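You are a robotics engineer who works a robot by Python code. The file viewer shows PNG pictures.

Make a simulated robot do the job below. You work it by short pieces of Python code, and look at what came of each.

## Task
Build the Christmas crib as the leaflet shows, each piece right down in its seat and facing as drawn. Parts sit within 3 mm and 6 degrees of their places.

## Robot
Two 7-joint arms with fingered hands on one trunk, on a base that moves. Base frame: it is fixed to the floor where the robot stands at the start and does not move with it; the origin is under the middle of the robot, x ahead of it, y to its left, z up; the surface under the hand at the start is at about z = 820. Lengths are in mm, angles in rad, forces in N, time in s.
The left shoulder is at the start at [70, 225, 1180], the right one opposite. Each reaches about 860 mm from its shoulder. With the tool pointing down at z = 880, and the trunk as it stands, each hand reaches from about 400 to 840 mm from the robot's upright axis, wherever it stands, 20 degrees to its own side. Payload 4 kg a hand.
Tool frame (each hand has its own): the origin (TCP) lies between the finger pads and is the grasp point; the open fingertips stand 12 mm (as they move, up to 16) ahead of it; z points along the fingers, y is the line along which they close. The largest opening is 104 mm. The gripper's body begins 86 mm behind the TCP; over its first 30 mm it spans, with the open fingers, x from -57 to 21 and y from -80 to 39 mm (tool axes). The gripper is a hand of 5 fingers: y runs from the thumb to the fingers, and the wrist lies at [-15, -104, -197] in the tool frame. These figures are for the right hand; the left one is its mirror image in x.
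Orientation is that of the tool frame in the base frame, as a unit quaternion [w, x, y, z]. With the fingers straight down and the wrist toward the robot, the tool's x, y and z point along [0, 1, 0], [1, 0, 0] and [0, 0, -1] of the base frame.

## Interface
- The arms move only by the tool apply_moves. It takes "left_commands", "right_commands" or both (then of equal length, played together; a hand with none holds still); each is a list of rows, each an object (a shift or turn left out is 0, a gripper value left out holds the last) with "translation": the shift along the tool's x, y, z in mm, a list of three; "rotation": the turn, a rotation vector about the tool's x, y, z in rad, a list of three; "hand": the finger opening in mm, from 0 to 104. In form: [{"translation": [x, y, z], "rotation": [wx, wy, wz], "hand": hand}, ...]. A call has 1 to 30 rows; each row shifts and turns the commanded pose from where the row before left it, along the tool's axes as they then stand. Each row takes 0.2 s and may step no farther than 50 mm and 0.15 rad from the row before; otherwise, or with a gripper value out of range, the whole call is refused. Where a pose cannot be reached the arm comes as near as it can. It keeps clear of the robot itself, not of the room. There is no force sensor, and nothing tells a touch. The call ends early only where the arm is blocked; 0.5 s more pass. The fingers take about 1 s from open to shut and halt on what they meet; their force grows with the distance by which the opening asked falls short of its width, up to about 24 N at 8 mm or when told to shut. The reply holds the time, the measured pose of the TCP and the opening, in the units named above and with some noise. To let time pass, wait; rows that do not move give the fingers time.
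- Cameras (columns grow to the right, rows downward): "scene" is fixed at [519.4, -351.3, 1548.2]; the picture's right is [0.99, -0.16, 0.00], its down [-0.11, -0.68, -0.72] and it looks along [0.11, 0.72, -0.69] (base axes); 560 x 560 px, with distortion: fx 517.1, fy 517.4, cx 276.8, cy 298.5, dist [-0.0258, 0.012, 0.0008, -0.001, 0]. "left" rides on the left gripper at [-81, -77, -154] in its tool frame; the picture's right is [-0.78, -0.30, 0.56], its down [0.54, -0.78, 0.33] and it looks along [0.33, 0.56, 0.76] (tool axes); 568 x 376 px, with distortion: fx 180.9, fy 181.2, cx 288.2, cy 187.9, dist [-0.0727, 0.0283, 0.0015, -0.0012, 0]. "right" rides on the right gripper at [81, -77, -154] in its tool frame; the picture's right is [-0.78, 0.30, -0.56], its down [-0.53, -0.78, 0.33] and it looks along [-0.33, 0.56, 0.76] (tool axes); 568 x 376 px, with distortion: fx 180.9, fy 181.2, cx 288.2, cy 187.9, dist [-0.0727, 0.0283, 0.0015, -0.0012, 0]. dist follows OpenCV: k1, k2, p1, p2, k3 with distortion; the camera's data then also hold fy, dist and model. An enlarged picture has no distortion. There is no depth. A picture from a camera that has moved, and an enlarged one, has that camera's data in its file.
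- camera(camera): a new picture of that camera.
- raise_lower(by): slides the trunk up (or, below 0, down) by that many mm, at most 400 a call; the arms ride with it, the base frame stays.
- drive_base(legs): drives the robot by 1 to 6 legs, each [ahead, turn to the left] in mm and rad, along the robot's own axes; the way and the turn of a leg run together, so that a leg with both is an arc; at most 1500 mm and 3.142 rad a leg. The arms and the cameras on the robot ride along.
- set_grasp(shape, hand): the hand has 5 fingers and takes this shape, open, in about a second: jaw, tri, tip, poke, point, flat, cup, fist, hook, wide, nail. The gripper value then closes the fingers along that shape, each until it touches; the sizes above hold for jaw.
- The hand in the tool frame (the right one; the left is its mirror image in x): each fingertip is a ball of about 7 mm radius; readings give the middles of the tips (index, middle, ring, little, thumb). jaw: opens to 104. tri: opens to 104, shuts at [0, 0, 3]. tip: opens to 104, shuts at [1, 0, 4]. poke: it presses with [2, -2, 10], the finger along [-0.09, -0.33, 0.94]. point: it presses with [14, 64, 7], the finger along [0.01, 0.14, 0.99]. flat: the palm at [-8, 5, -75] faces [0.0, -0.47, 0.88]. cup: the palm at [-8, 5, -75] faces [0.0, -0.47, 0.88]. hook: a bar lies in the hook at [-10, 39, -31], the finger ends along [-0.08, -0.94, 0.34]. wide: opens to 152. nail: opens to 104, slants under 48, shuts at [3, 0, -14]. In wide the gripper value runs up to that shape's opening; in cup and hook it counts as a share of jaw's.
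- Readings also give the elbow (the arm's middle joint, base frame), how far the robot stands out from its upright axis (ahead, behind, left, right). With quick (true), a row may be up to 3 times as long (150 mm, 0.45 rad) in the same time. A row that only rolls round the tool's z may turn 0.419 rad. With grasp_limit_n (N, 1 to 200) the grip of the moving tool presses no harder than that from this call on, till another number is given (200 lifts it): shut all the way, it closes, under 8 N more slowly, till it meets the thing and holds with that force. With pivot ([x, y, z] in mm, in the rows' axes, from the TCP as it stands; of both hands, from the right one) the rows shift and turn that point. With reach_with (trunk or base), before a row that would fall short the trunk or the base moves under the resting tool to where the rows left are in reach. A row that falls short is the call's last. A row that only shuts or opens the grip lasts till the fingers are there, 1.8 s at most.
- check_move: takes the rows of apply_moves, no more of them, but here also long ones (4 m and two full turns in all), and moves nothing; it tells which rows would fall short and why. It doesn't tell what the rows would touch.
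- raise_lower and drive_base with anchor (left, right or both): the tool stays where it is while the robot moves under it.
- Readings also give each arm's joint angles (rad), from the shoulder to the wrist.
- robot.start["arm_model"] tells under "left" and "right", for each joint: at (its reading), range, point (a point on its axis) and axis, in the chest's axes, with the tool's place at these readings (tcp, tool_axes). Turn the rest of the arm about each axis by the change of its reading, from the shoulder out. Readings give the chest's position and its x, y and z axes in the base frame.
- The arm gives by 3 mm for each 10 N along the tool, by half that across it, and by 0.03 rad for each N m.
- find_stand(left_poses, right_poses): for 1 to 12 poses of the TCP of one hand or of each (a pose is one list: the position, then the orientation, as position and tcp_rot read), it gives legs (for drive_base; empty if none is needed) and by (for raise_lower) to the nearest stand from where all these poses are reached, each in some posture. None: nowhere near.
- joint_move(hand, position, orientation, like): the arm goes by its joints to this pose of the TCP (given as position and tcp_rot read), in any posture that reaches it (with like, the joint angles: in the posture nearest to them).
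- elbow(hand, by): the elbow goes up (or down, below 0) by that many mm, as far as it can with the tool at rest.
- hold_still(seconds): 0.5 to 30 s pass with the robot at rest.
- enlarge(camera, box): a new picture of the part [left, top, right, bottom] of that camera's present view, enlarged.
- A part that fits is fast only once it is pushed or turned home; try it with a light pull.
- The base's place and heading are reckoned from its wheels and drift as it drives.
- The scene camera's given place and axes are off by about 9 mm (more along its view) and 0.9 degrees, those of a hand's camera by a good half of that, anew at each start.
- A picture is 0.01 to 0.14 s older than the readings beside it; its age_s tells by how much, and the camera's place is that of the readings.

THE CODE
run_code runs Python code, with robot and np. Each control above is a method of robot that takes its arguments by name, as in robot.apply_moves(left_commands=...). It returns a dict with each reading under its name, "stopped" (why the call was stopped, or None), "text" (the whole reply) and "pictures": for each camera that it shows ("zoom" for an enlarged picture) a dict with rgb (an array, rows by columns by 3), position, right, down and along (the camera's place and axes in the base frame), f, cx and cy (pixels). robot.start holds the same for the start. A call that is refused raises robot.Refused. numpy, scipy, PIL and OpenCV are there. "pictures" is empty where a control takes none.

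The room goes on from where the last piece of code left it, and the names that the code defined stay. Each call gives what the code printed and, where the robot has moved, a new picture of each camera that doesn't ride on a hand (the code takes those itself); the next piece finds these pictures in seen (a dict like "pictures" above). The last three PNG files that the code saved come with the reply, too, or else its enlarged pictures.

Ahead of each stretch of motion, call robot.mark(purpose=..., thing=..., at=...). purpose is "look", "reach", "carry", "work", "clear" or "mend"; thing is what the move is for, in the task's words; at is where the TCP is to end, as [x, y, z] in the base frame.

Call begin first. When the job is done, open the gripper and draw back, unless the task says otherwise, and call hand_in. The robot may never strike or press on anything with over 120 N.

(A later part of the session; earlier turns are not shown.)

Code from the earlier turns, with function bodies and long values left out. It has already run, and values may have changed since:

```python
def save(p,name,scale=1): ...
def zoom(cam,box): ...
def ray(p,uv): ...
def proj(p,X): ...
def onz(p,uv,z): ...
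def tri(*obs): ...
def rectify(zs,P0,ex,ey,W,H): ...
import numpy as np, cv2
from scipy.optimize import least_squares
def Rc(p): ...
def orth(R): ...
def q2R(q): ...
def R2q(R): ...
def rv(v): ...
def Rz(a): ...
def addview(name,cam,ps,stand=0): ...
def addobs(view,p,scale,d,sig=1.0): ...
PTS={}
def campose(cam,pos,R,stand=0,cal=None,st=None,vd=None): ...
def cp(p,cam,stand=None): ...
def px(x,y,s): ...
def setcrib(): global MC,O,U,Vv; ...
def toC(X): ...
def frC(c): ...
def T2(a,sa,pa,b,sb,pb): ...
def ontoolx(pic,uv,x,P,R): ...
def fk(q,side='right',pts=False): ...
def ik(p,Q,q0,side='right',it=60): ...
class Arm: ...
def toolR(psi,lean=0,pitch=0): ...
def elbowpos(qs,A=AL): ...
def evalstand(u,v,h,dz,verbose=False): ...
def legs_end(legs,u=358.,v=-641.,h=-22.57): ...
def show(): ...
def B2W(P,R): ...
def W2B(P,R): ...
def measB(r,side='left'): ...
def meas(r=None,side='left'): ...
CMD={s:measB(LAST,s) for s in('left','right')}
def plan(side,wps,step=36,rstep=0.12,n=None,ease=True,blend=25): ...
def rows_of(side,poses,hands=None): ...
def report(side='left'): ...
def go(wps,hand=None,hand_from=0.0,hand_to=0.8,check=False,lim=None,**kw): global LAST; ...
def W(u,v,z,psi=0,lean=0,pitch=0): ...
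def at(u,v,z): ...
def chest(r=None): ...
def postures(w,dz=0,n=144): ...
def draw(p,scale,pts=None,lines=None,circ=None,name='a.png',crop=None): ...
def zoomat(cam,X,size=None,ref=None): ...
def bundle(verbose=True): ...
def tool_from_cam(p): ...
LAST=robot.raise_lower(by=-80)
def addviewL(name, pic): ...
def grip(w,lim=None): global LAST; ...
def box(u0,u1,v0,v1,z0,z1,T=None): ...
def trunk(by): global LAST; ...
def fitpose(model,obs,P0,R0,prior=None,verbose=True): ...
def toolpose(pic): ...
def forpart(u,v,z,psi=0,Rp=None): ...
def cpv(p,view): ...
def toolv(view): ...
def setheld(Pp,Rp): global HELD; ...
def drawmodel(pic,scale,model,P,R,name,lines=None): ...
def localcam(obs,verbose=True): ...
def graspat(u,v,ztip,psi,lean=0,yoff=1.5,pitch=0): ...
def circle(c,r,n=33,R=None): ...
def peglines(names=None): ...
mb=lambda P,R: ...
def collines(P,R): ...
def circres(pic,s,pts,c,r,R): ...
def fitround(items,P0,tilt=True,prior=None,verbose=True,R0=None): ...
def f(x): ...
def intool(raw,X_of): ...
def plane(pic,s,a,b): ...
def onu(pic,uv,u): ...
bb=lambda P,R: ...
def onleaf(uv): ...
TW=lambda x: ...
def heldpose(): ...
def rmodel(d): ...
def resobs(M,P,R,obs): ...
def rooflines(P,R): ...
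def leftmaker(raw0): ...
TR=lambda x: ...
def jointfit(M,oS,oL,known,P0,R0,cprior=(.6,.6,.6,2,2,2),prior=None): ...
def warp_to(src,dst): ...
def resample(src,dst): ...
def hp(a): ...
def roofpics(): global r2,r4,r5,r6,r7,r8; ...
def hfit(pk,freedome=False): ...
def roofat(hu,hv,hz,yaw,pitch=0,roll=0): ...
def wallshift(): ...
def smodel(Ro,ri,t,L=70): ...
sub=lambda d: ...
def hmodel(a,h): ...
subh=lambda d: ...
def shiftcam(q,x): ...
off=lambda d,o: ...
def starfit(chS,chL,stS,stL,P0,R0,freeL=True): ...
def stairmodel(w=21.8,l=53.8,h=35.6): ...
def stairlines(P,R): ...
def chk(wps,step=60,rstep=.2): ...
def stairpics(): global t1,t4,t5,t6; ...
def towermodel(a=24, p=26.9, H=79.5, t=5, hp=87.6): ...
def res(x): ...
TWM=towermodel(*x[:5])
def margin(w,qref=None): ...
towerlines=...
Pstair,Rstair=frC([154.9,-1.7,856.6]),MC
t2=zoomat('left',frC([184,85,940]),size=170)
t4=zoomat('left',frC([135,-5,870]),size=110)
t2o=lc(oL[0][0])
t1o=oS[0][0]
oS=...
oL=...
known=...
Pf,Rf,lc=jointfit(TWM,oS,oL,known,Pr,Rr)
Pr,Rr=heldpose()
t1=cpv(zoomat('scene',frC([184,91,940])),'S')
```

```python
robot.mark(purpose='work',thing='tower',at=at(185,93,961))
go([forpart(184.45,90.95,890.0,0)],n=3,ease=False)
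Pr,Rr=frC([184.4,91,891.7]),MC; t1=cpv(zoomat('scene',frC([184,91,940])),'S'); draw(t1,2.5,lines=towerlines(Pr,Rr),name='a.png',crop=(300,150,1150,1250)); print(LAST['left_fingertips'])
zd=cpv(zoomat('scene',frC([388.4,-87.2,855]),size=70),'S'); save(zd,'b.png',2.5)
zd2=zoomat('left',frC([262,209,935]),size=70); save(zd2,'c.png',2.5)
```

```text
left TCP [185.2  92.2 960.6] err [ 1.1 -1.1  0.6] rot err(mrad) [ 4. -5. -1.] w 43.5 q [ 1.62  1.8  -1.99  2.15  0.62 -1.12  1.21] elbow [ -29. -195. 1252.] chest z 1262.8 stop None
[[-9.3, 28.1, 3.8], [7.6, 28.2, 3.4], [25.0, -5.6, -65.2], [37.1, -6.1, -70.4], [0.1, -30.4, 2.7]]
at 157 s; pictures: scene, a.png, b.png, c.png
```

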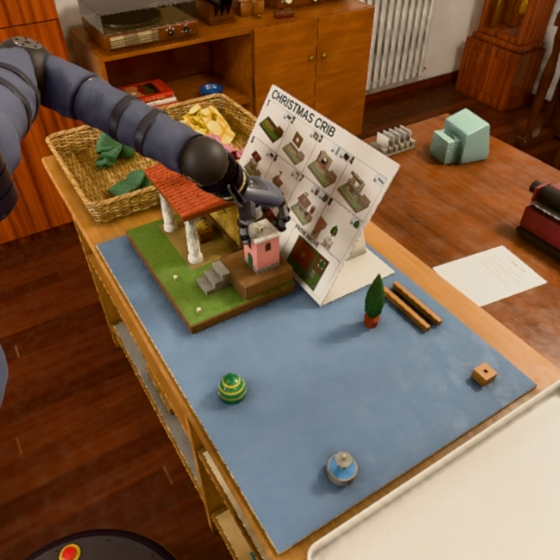

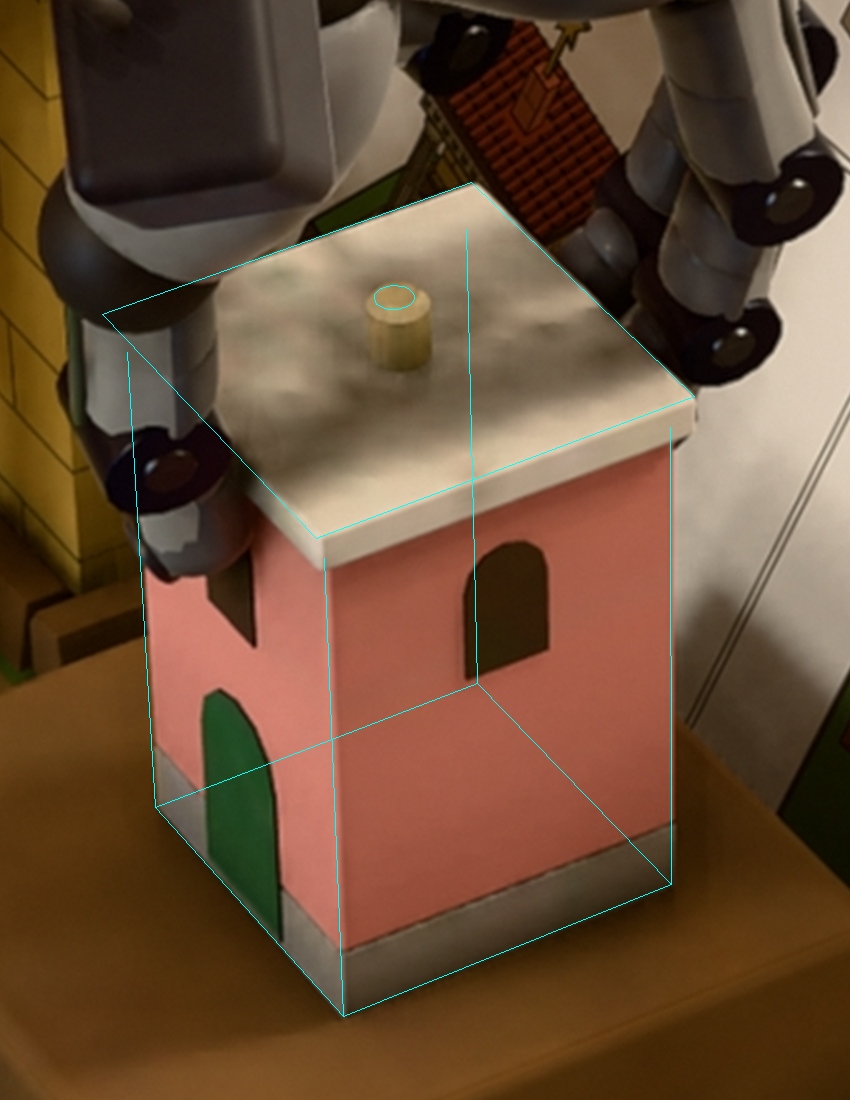

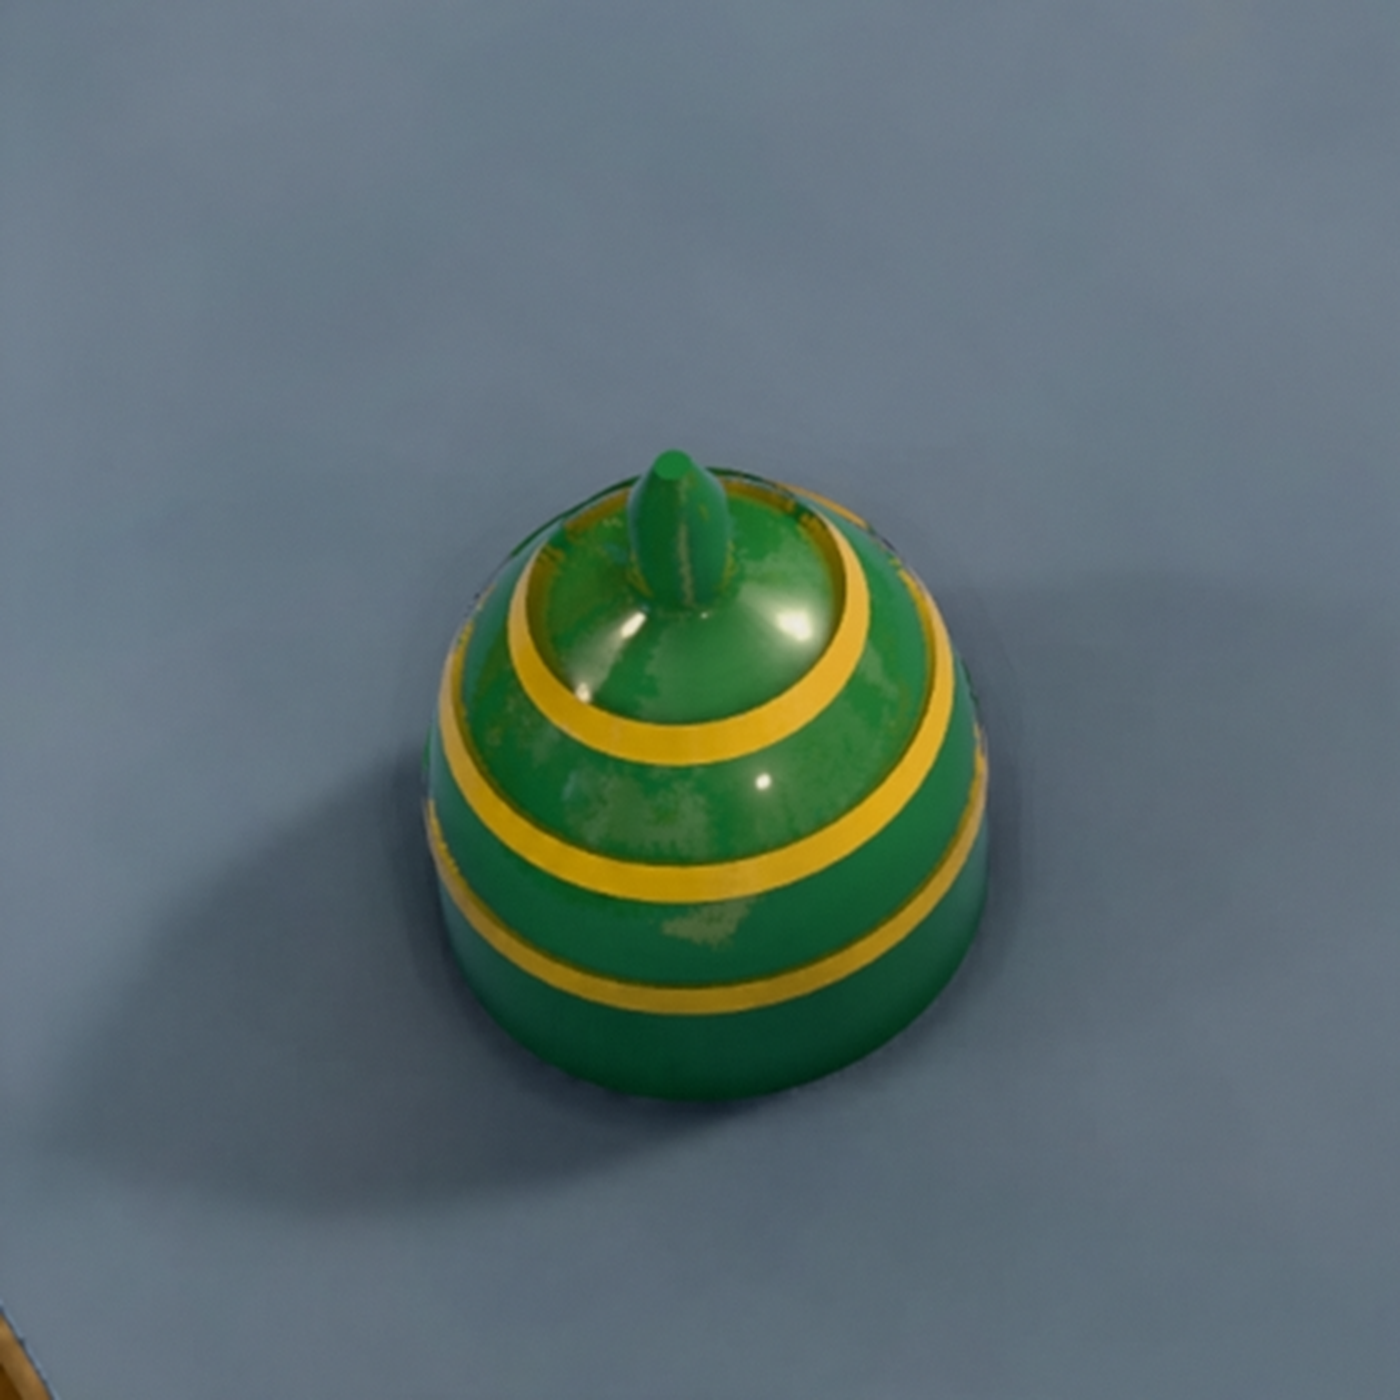

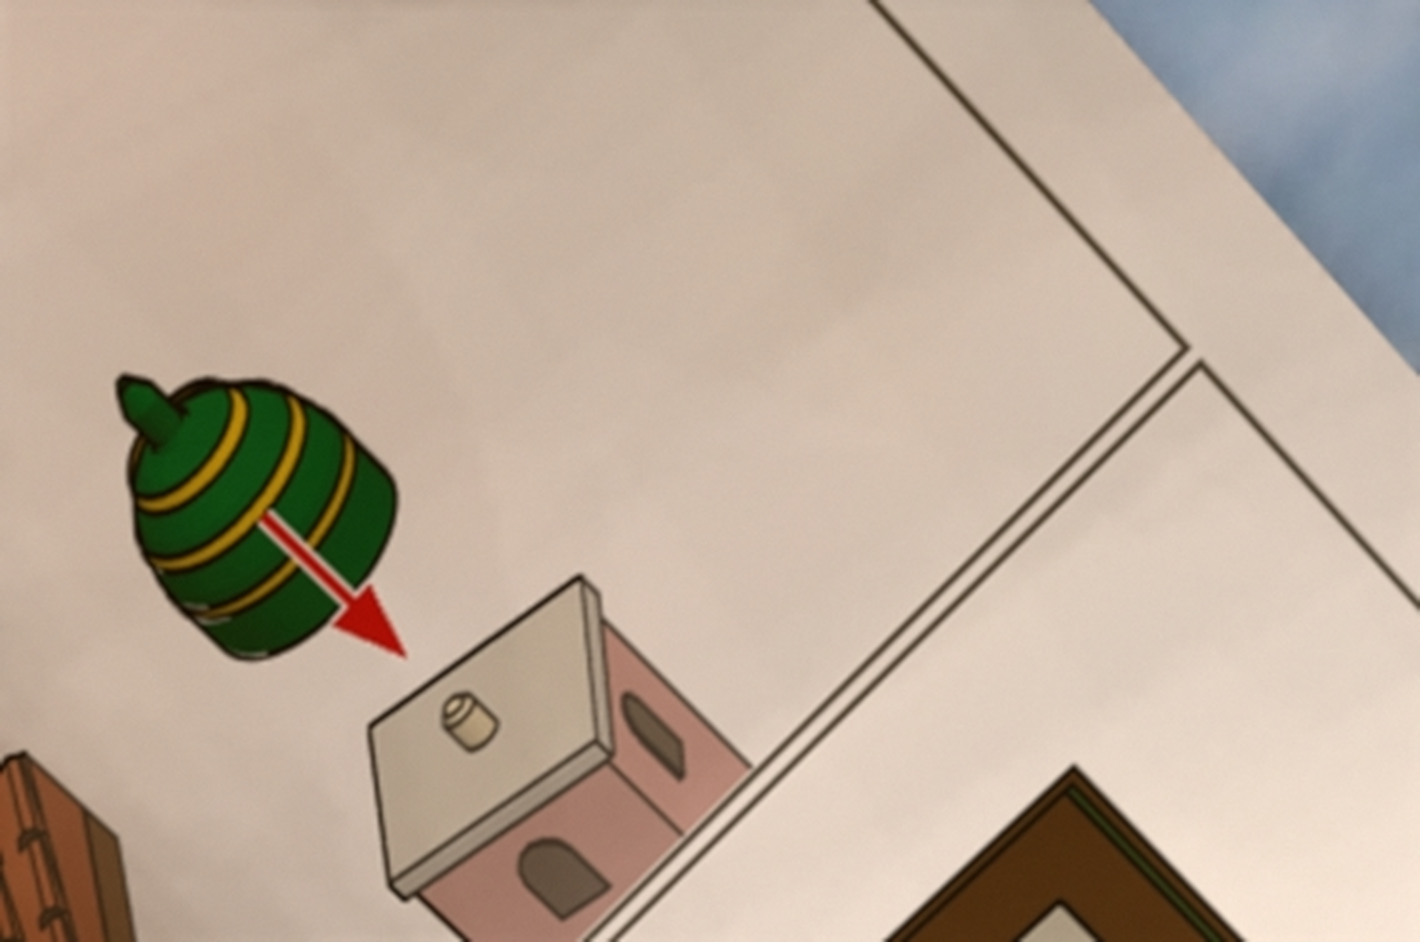

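```python
rings=dict(base=[(445,915),(500,1020),(600,1085),(700,1101),(800,1087),(900,1030),(975,930)],b1=[(432,840),(480,935),(560,992),(680,1014),(800,997),(900,948),(975,850)],b2=[(440,720),(480,820),(570,882),(680,902),(800,879),(900,808),(948,710)],b3=[(508,630),(550,720),(670,766),(790,733),(865,640),(868,590)])
def res(x):
    P=frC([x[0],x[1],831.8]); out=[circres(zd,2.5,rings['base'],P,x[2],MC)]
    for i,k in enumerate(['b1','b2','b3']): out.append(circres(zd,2.5,rings[k],P+[0,0,x[3+2*i]],x[4+2*i],MC))
    c=P+[0,0,x[9]]; out.append((proj(zd,c)[0]-np.array(px(672,465,2.5)))*((c-zd['position'])@zd['along'])/zd['f'])
    return np.concatenate(out)
s=least_squares(res,[388.4,-87.2,22,10,23,22,21,34,14,55]); print(np.round(s.x,2),np.std(s.fun)); DM=s.x.copy()
Ptower,Rtower=Pr,Rr
print('peg',toC(onz(t1,px(697,447,2.5),892+88.06)))
q0=np.array(LAST['left_joint angles'])
for psi,ln in ((0,0),(-20,0),(-35,0),(-50,0),(-70,0),(-35,10),(-50,10)):
    print(psi,ln,'pick',postures(graspat(DM[0],DM[1],845,psi,ln))[1].round(),margin(graspat(DM[0],DM[1],845,psi,ln)),'| hover',postures(graspat(DM[0],DM[1],920,psi,ln))[1].round(),margin(graspat(DM[0],DM[1],920,psi,ln)))
```

```text
[388.89 -87.64  22.72  12.55  23.29  25.19  21.01  35.04  14.7   55.06] 0.1310461351592812
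peg [184.81701952  91.1455608  980.06      ]
0 0 pick 277.0 (np.float64(0.14), [0.33, 1.09, -1.19, 2.37, 0.05, -1.62, 1.87], [77.0, -122.0, 1105.0]) | hover 224.0 (np.float64(-0.04), [0.38, 1.14, -1.03, 2.56, 0.23, -1.78, 1.8], [73.0, -112.0, 1124.0])
-20 0 pick 274.0 (np.float64(0.13), [0.43, 1.24, -1.34, 2.39, 0.01, -1.29, 1.69], [55.0, -114.0, 1152.0]) | hover 219.0 (np.float64(-0.06), [0.38, 1.33, -1.07, 2.57, 0.22, -1.4, 1.58], [41.0, -117.0, 1178.0])
-35 0 pick 279.0 (np.float64(0.14), [0.43, 1.34, -1.34, 2.37, 0.01, -1.02, 1.5], [40.0, -118.0, 1178.0]) | hover 225.0 (np.float64(-0.04), [0.44, 1.46, -1.15, 2.55, 0.25, -1.1, 1.4], [25.0, -123.0, 1217.0])
-50 0 pick 290.0 (np.float64(0.18), [0.53, 1.41, -1.42, 2.33, 0.07, -0.76, 1.28], [33.0, -118.0, 1202.0]) | hover 239.0 (np.float64(0.01), [0.36, 1.55, -1.05, 2.5, 0.35, -0.82, 1.14], [15.0, -132.0, 1243.0])
-70 0 pick 312.0 (np.float64(0.26), [0.53, 1.45, -1.37, 2.25, 0.4, -0.47, 0.73], [27.0, -122.0, 1215.0]) | hover 266.0 (np.float64(0.1), [1.11, 1.6, -1.74, 2.41, 0.73, -0.56, 0.54], [8.0, -139.0, 1255.0])
-35 10 pick 273.0 (np.float64(0.12), [0.36, 1.21, -1.25, 2.39, -0.02, -1.3, 1.35], [57.0, -119.0, 1139.0]) | hover 218.0 (np.float64(-0.06), [0.33, 1.28, -1.01, 2.57, 0.19, -1.42, 1.25], [45.0, -119.0, 1162.0])
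-50 10 pick 276.0 (np.float64(0.14), [0.46, 1.31, -1.38, 2.38, -0.02, -1.03, 1.21], [45.0, -115.0, 1173.0]) | hover 222.0 (np.float64(-0.05), [0.55, 1.43, -1.26, 2.56, 0.22, -1.11, 1.12], [30.0, -118.0, 1212.0])
at 157 s; pictures: none, as the robot has not moved
```

```python
Pc,Rc0=B2W(*CMD['left']); c0=toC(Pc); PSD=-70
wps=[(Pc+[0,0,42],Rc0),W(290,60,1000,-35,3),W(360,-25,945,-62),graspat(DM[0]-1.5,DM[1]+1.2,901,PSD,0,yoff=0.5)]
t=go(wps,check=True,step=36,blend=14); print(t[:300])
if t.startswith('every'):
    robot.mark(purpose='clear',thing='tower',at=at(c0[0],c0[1],c0[2]+42))
    grip(64)
    robot.mark(purpose='reach',thing='dome',at=at(DM[0],DM[1],849))
    go(wps,step=36,blend=14)
    def domelines(P,R): return [circle(P,DM[2],R=R)]+[circle(P+R@[0,0,DM[3+2*i]],DM[4+2*i],R=R) for i in range(3)]+[circle(P+R@[0,0,DM[9]],1.5,R=R)]
    Pd=frC([DM[0],DM[1],831.8])
    t1=cpv(zoomat('scene',Pd+[0,0,45]),'S'); draw(t1,2.5,lines=domelines(Pd,MC),name='a.png')
    t2=zoomat('left',Pd+[0,0,30],size=130); draw(t2,2.5,lines=domelines(Pd,MC),name='b.png')
    t3=cpv(zoomat('scene',frC([184,91,940])),'S'); draw(t3,2.5,lines=towerlines(Ptower,Rtower),name='c.png',crop=(300,150,1150,1250))
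```

```text
every row is in reach
left fingertips at the last pose, as now bent (base frame): [[532.0, 159.0, 900.0], [545.0, 170.0, 900.0], [535.0, 206.0, 969.0], [543.0, 215.0, 974.0], [499.0, 208.0, 901.0]]
left TCP [184.7  92.1 958.6] err [ 0.6 -1.2 -1.4] rot err(mrad) [-0. -3. -1.] w 62.8 q [ 1.62  1.8  -2.    2.15  0.61 -1.12  1.21] elbow [ -26. -201. 1249.] chest z 1262.4 stop None
[[-9.0, 38.5, 3.9], [7.6, 38.8, 3.9], [24.6, -6.6, -57.1], [34.9, -8.7, -61.5], [1.1, -39.9, 2.9]]
left TCP [388.4 -89.8 904.8] err [ 0.5 -3.6  0.1] rot err(mrad) [-4. -4. -2.] w 62.9 q [ 1.4   1.57 -2.1   2.38  0.63 -0.52  0.61] elbow [   6. -132. 1249.] chest z 1262.1 stop None
at 162 s; pictures: scene, a.png, b.png, c.png
```

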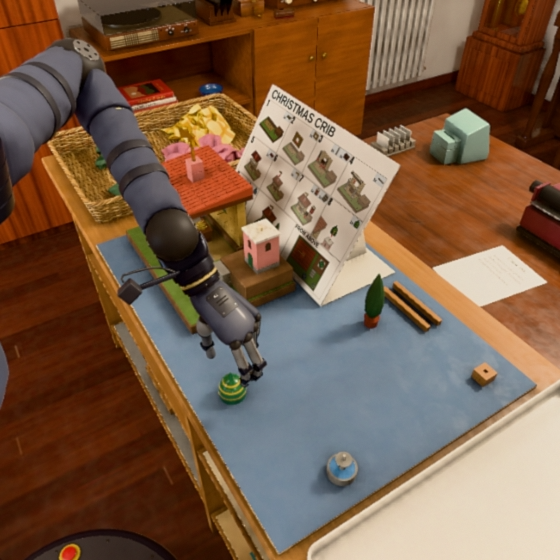

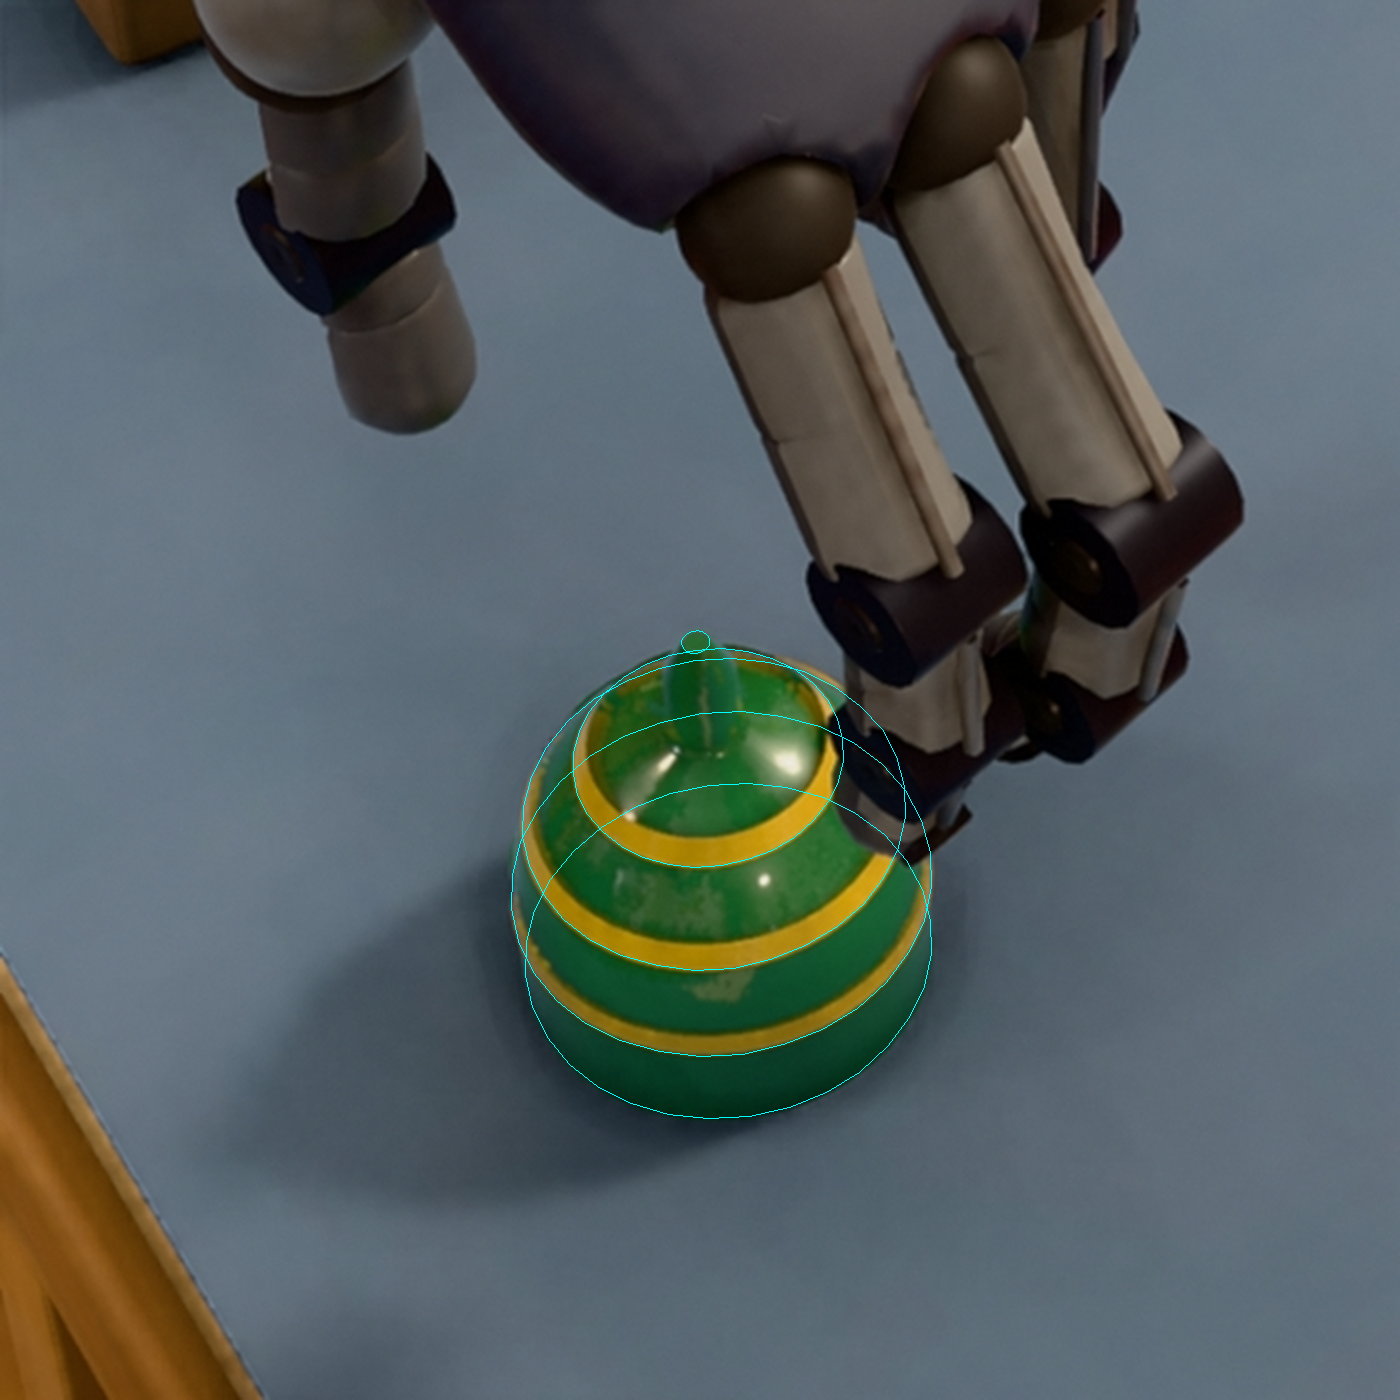

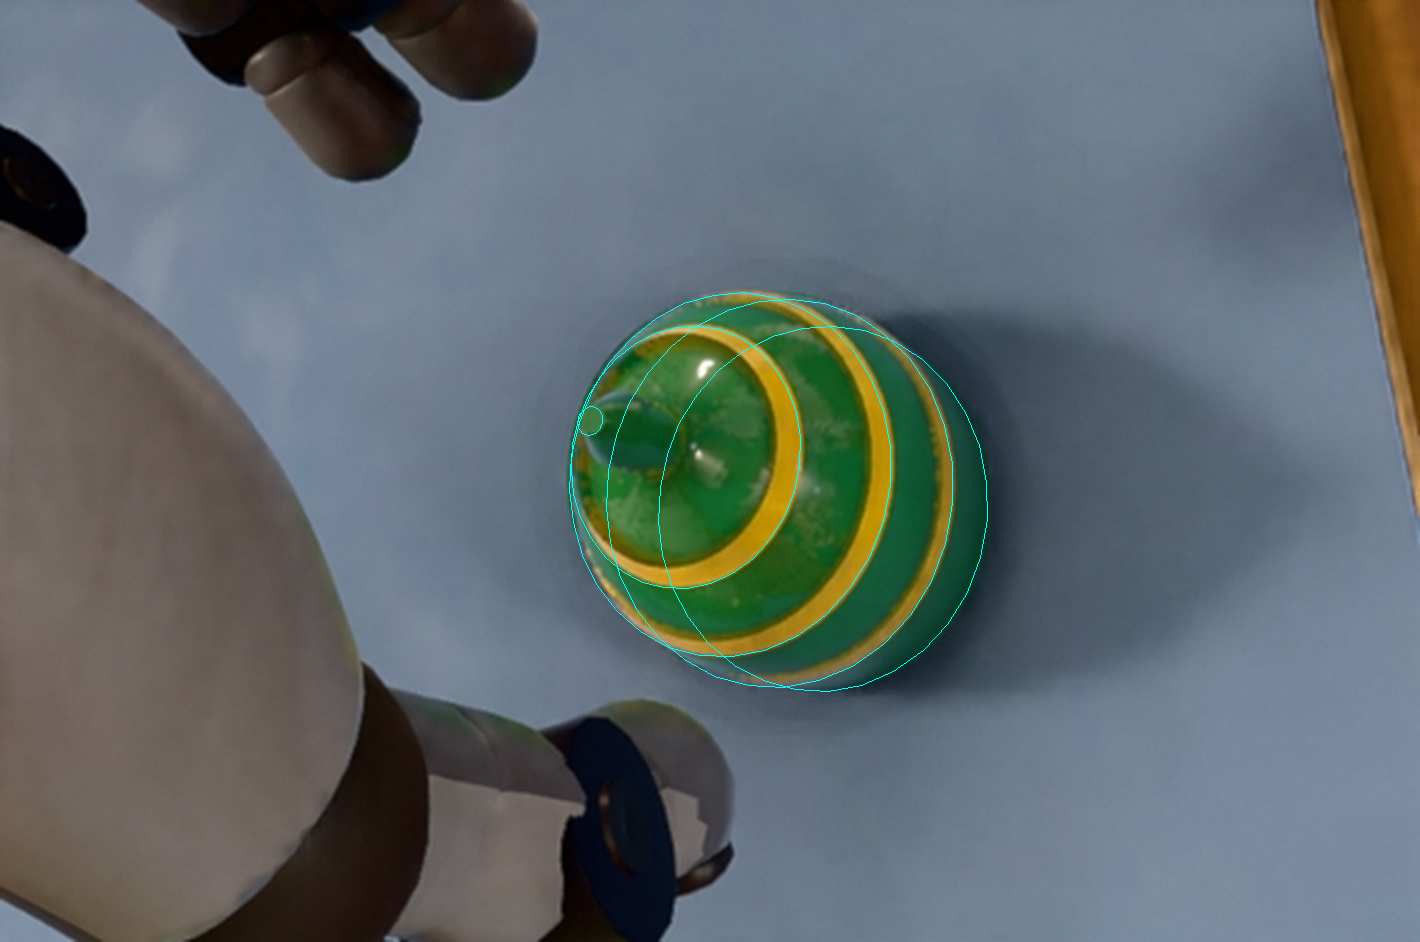

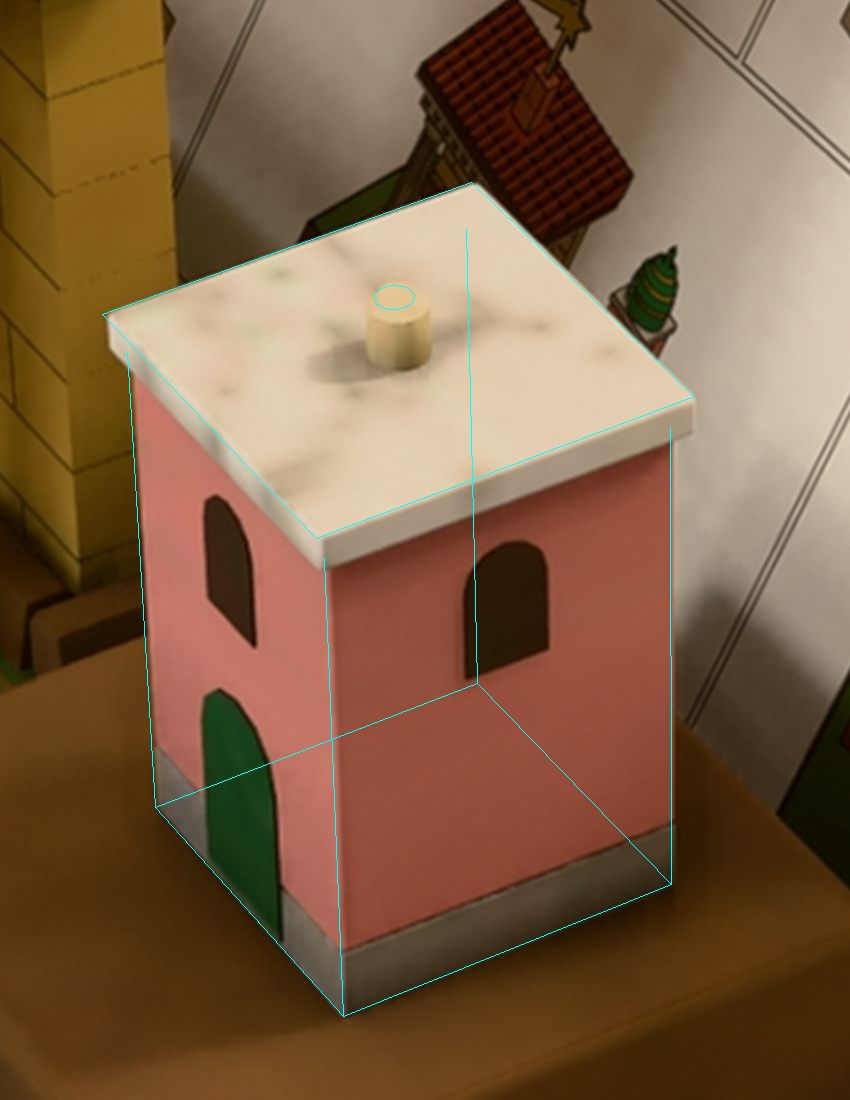

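```python
go([graspat(DM[0]-0.9,DM[1]+3.0,845.0,PSD,0,yoff=0.4)],step=15,hand=58)
grip(0,14)
t1=cpv(zoomat('scene',Pd+[0,0,30]),'S'); draw(t1,2.5,lines=domelines(Pd,MC),name='a.png')
t2=zoomat('left',Pd+[0,0,25],size=130); draw(t2,2.5,lines=domelines(Pd,MC),name='b.png')
```

```text
left TCP [389.5 -86.  847. ] err [ 1.1 -1.5 -1.7] rot err(mrad) [-4. -4. -2.] w 56.4 q [ 1.23  1.44 -2.11  2.25  0.26 -0.43  0.93] elbow [  34. -106. 1233.] chest z 1262.1 stop None
left TCP [389.3 -85.9 847.3] err [ 0.9 -1.4 -1.4] rot err(mrad) [-2. -4. -2.] w 37.6 q [ 1.23  1.44 -2.11  2.25  0.26 -0.43  0.93] elbow [  34. -106. 1233.] chest z 1262.1 stop None
[[-8.8, 25.9, 4.1], [8.7, 25.1, 2.0], [25.1, -6.6, -60.3], [35.8, -6.7, -66.7], [-0.5, -27.1, 2.7]]
at 165 s; pictures: scene, a.png, b.png
```

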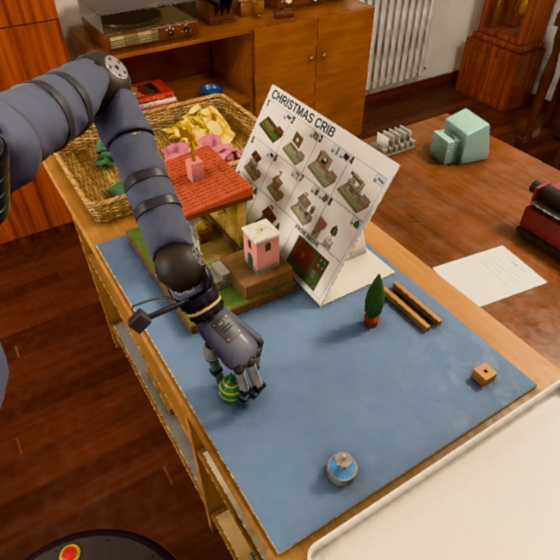

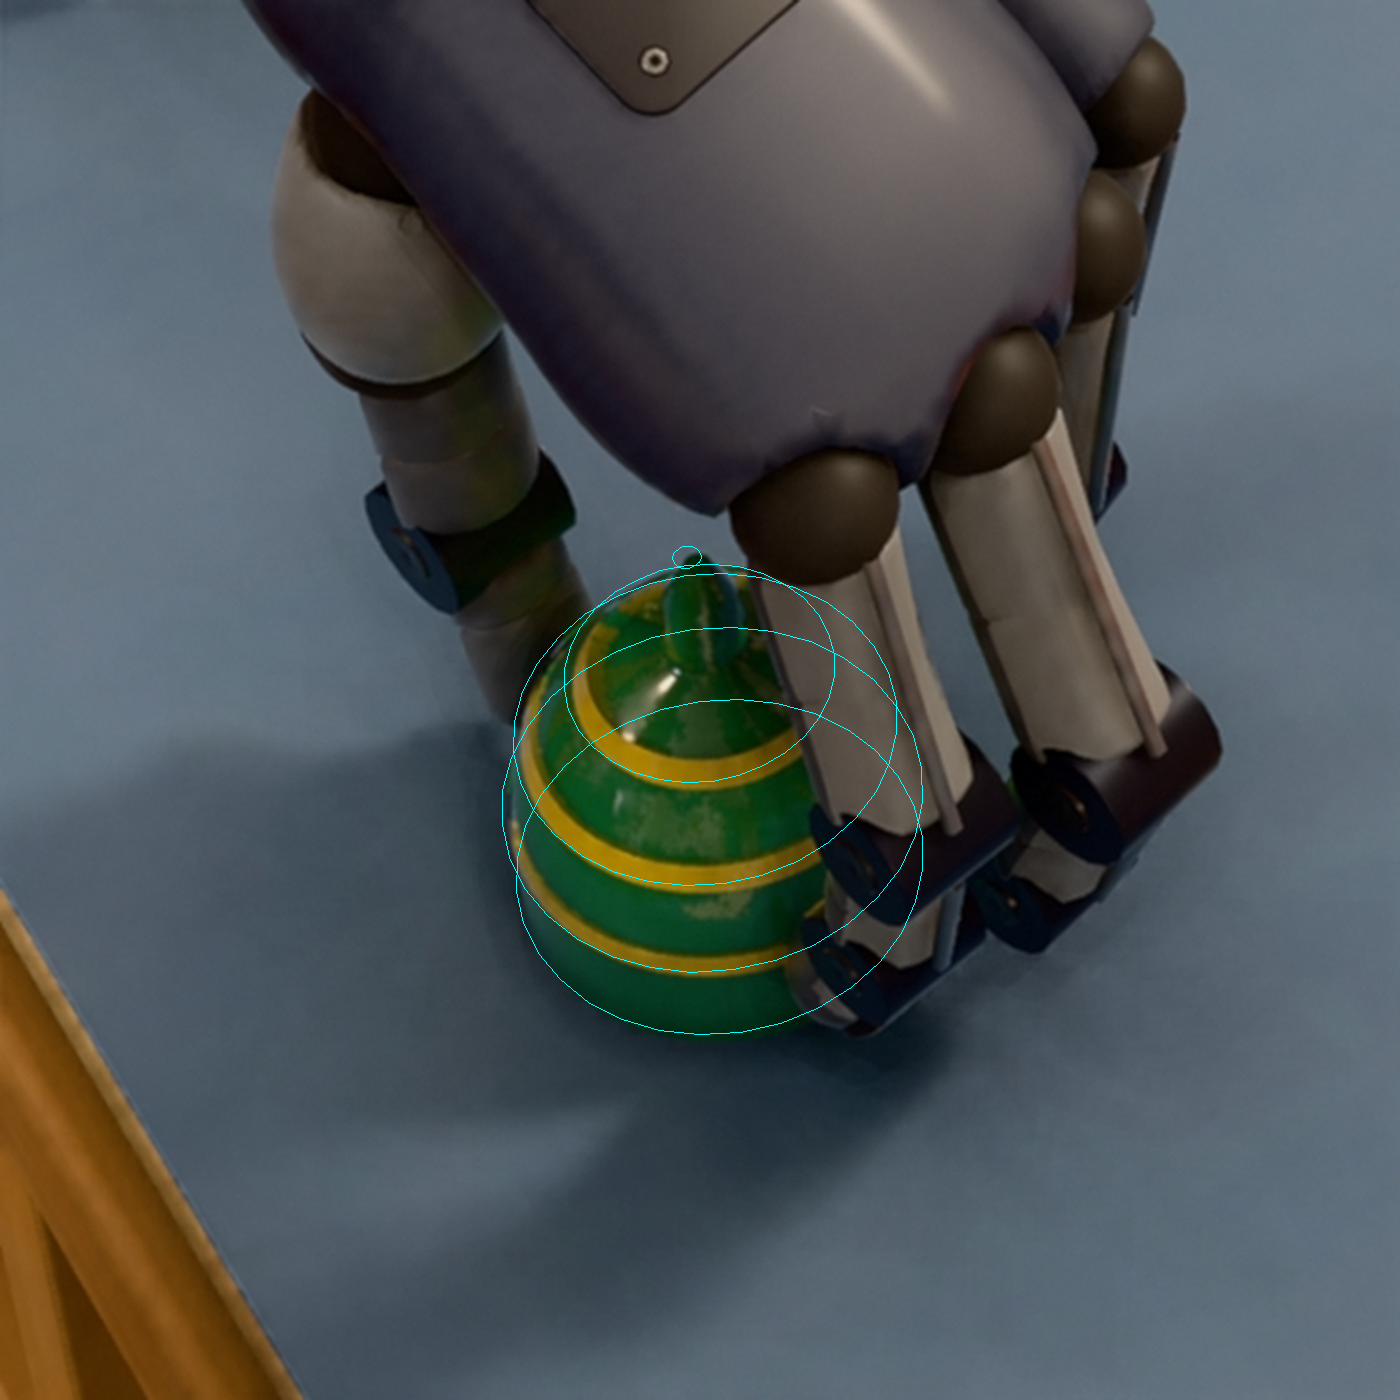

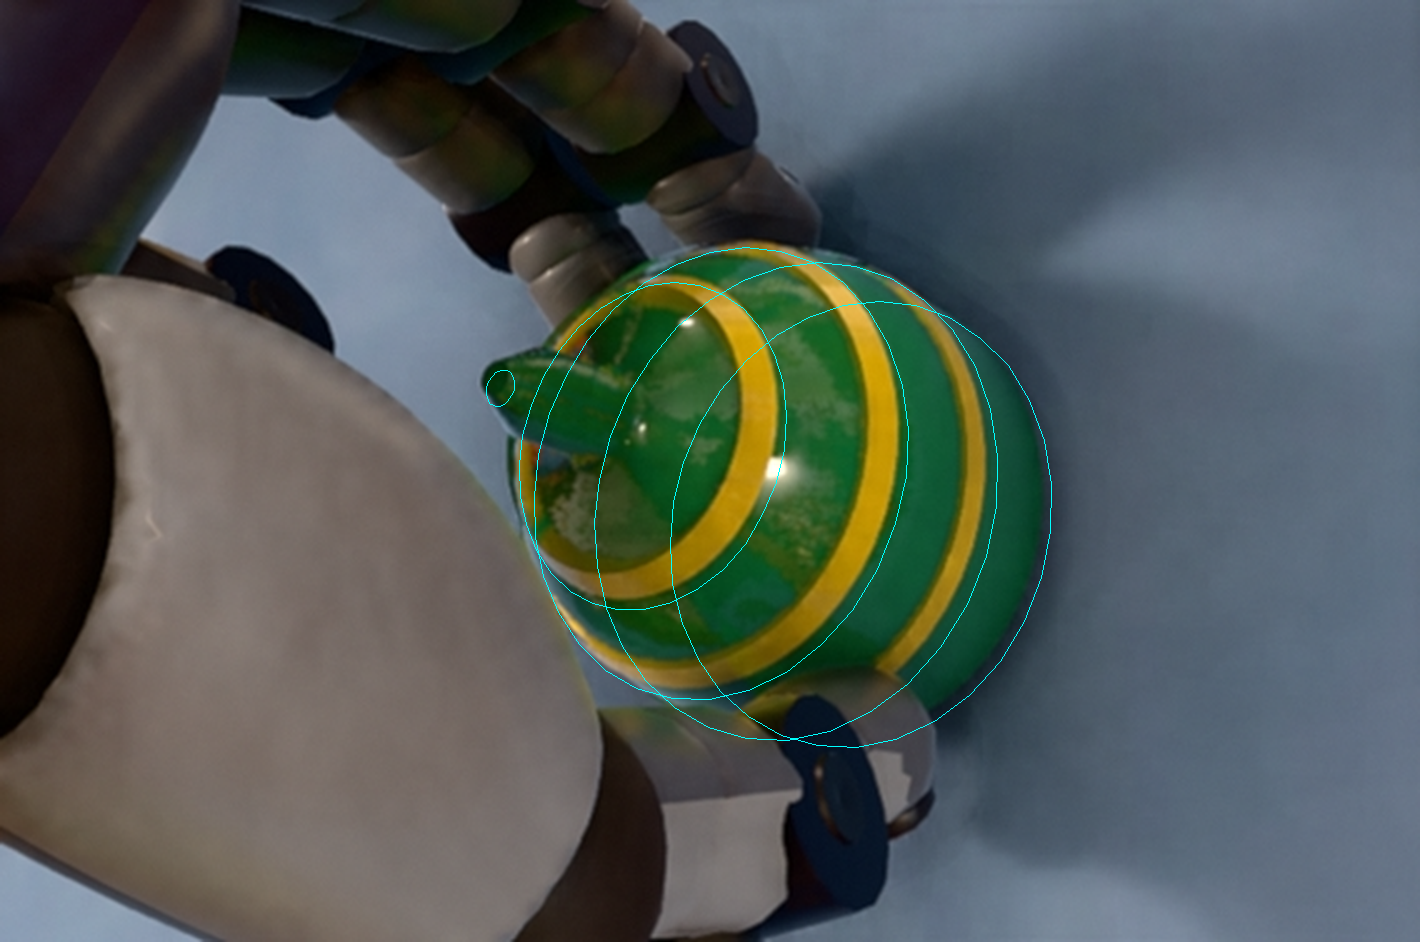

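```python
setheld(Pd+MC@[1.0,0.7,0],MC); YD=40
wps=[forpart(388,-84,880,0),forpart(350,-10,935,8),forpart(275,68,993,30),forpart(200,89,997,YD),forpart(184.7,91.1,989,YD)]
t=go(wps,check=True,step=36,blend=15); print(t[:100])
if t.startswith('every'):
    robot.mark(purpose='carry',thing='dome',at=at(185,91,987))
    go(wps,step=36,blend=15)
    Pr,Rr=heldpose(); Ptower=frC([184.6,91.15,891.8])
    t1=cpv(zoomat('scene',frC([184,91,985])),'S'); draw(t1,2.5,lines=domelines(Pr,Rr)[:1]+domelines(Pr,Rr)[4:]+towerlines(Ptower,MC),name='a.png')
    t2=zoomat('left',frC([184,88,975]),size=170); draw(t2,2.5,lines=domelines(Pr,Rr)[4:]+towerlines(Ptower,MC),name='b.png')
```

```text
every row is in reach
left fingertips at the last pose, as now bent (base frame): [[628.0, 432.0, 10
left TCP [ 182.5   91.6 1003.9] err [ 0.6 -0.4 -2. ] rot err(mrad) [ 4.  1. -4.] w 36.3 q [ 1.56  1.98 -1.76  2.    1.4  -0.74  0.15] elbow [ -49. -254. 1262.] chest z 1263.4 stop None
at 168 s; pictures: scene, a.png, b.png
```

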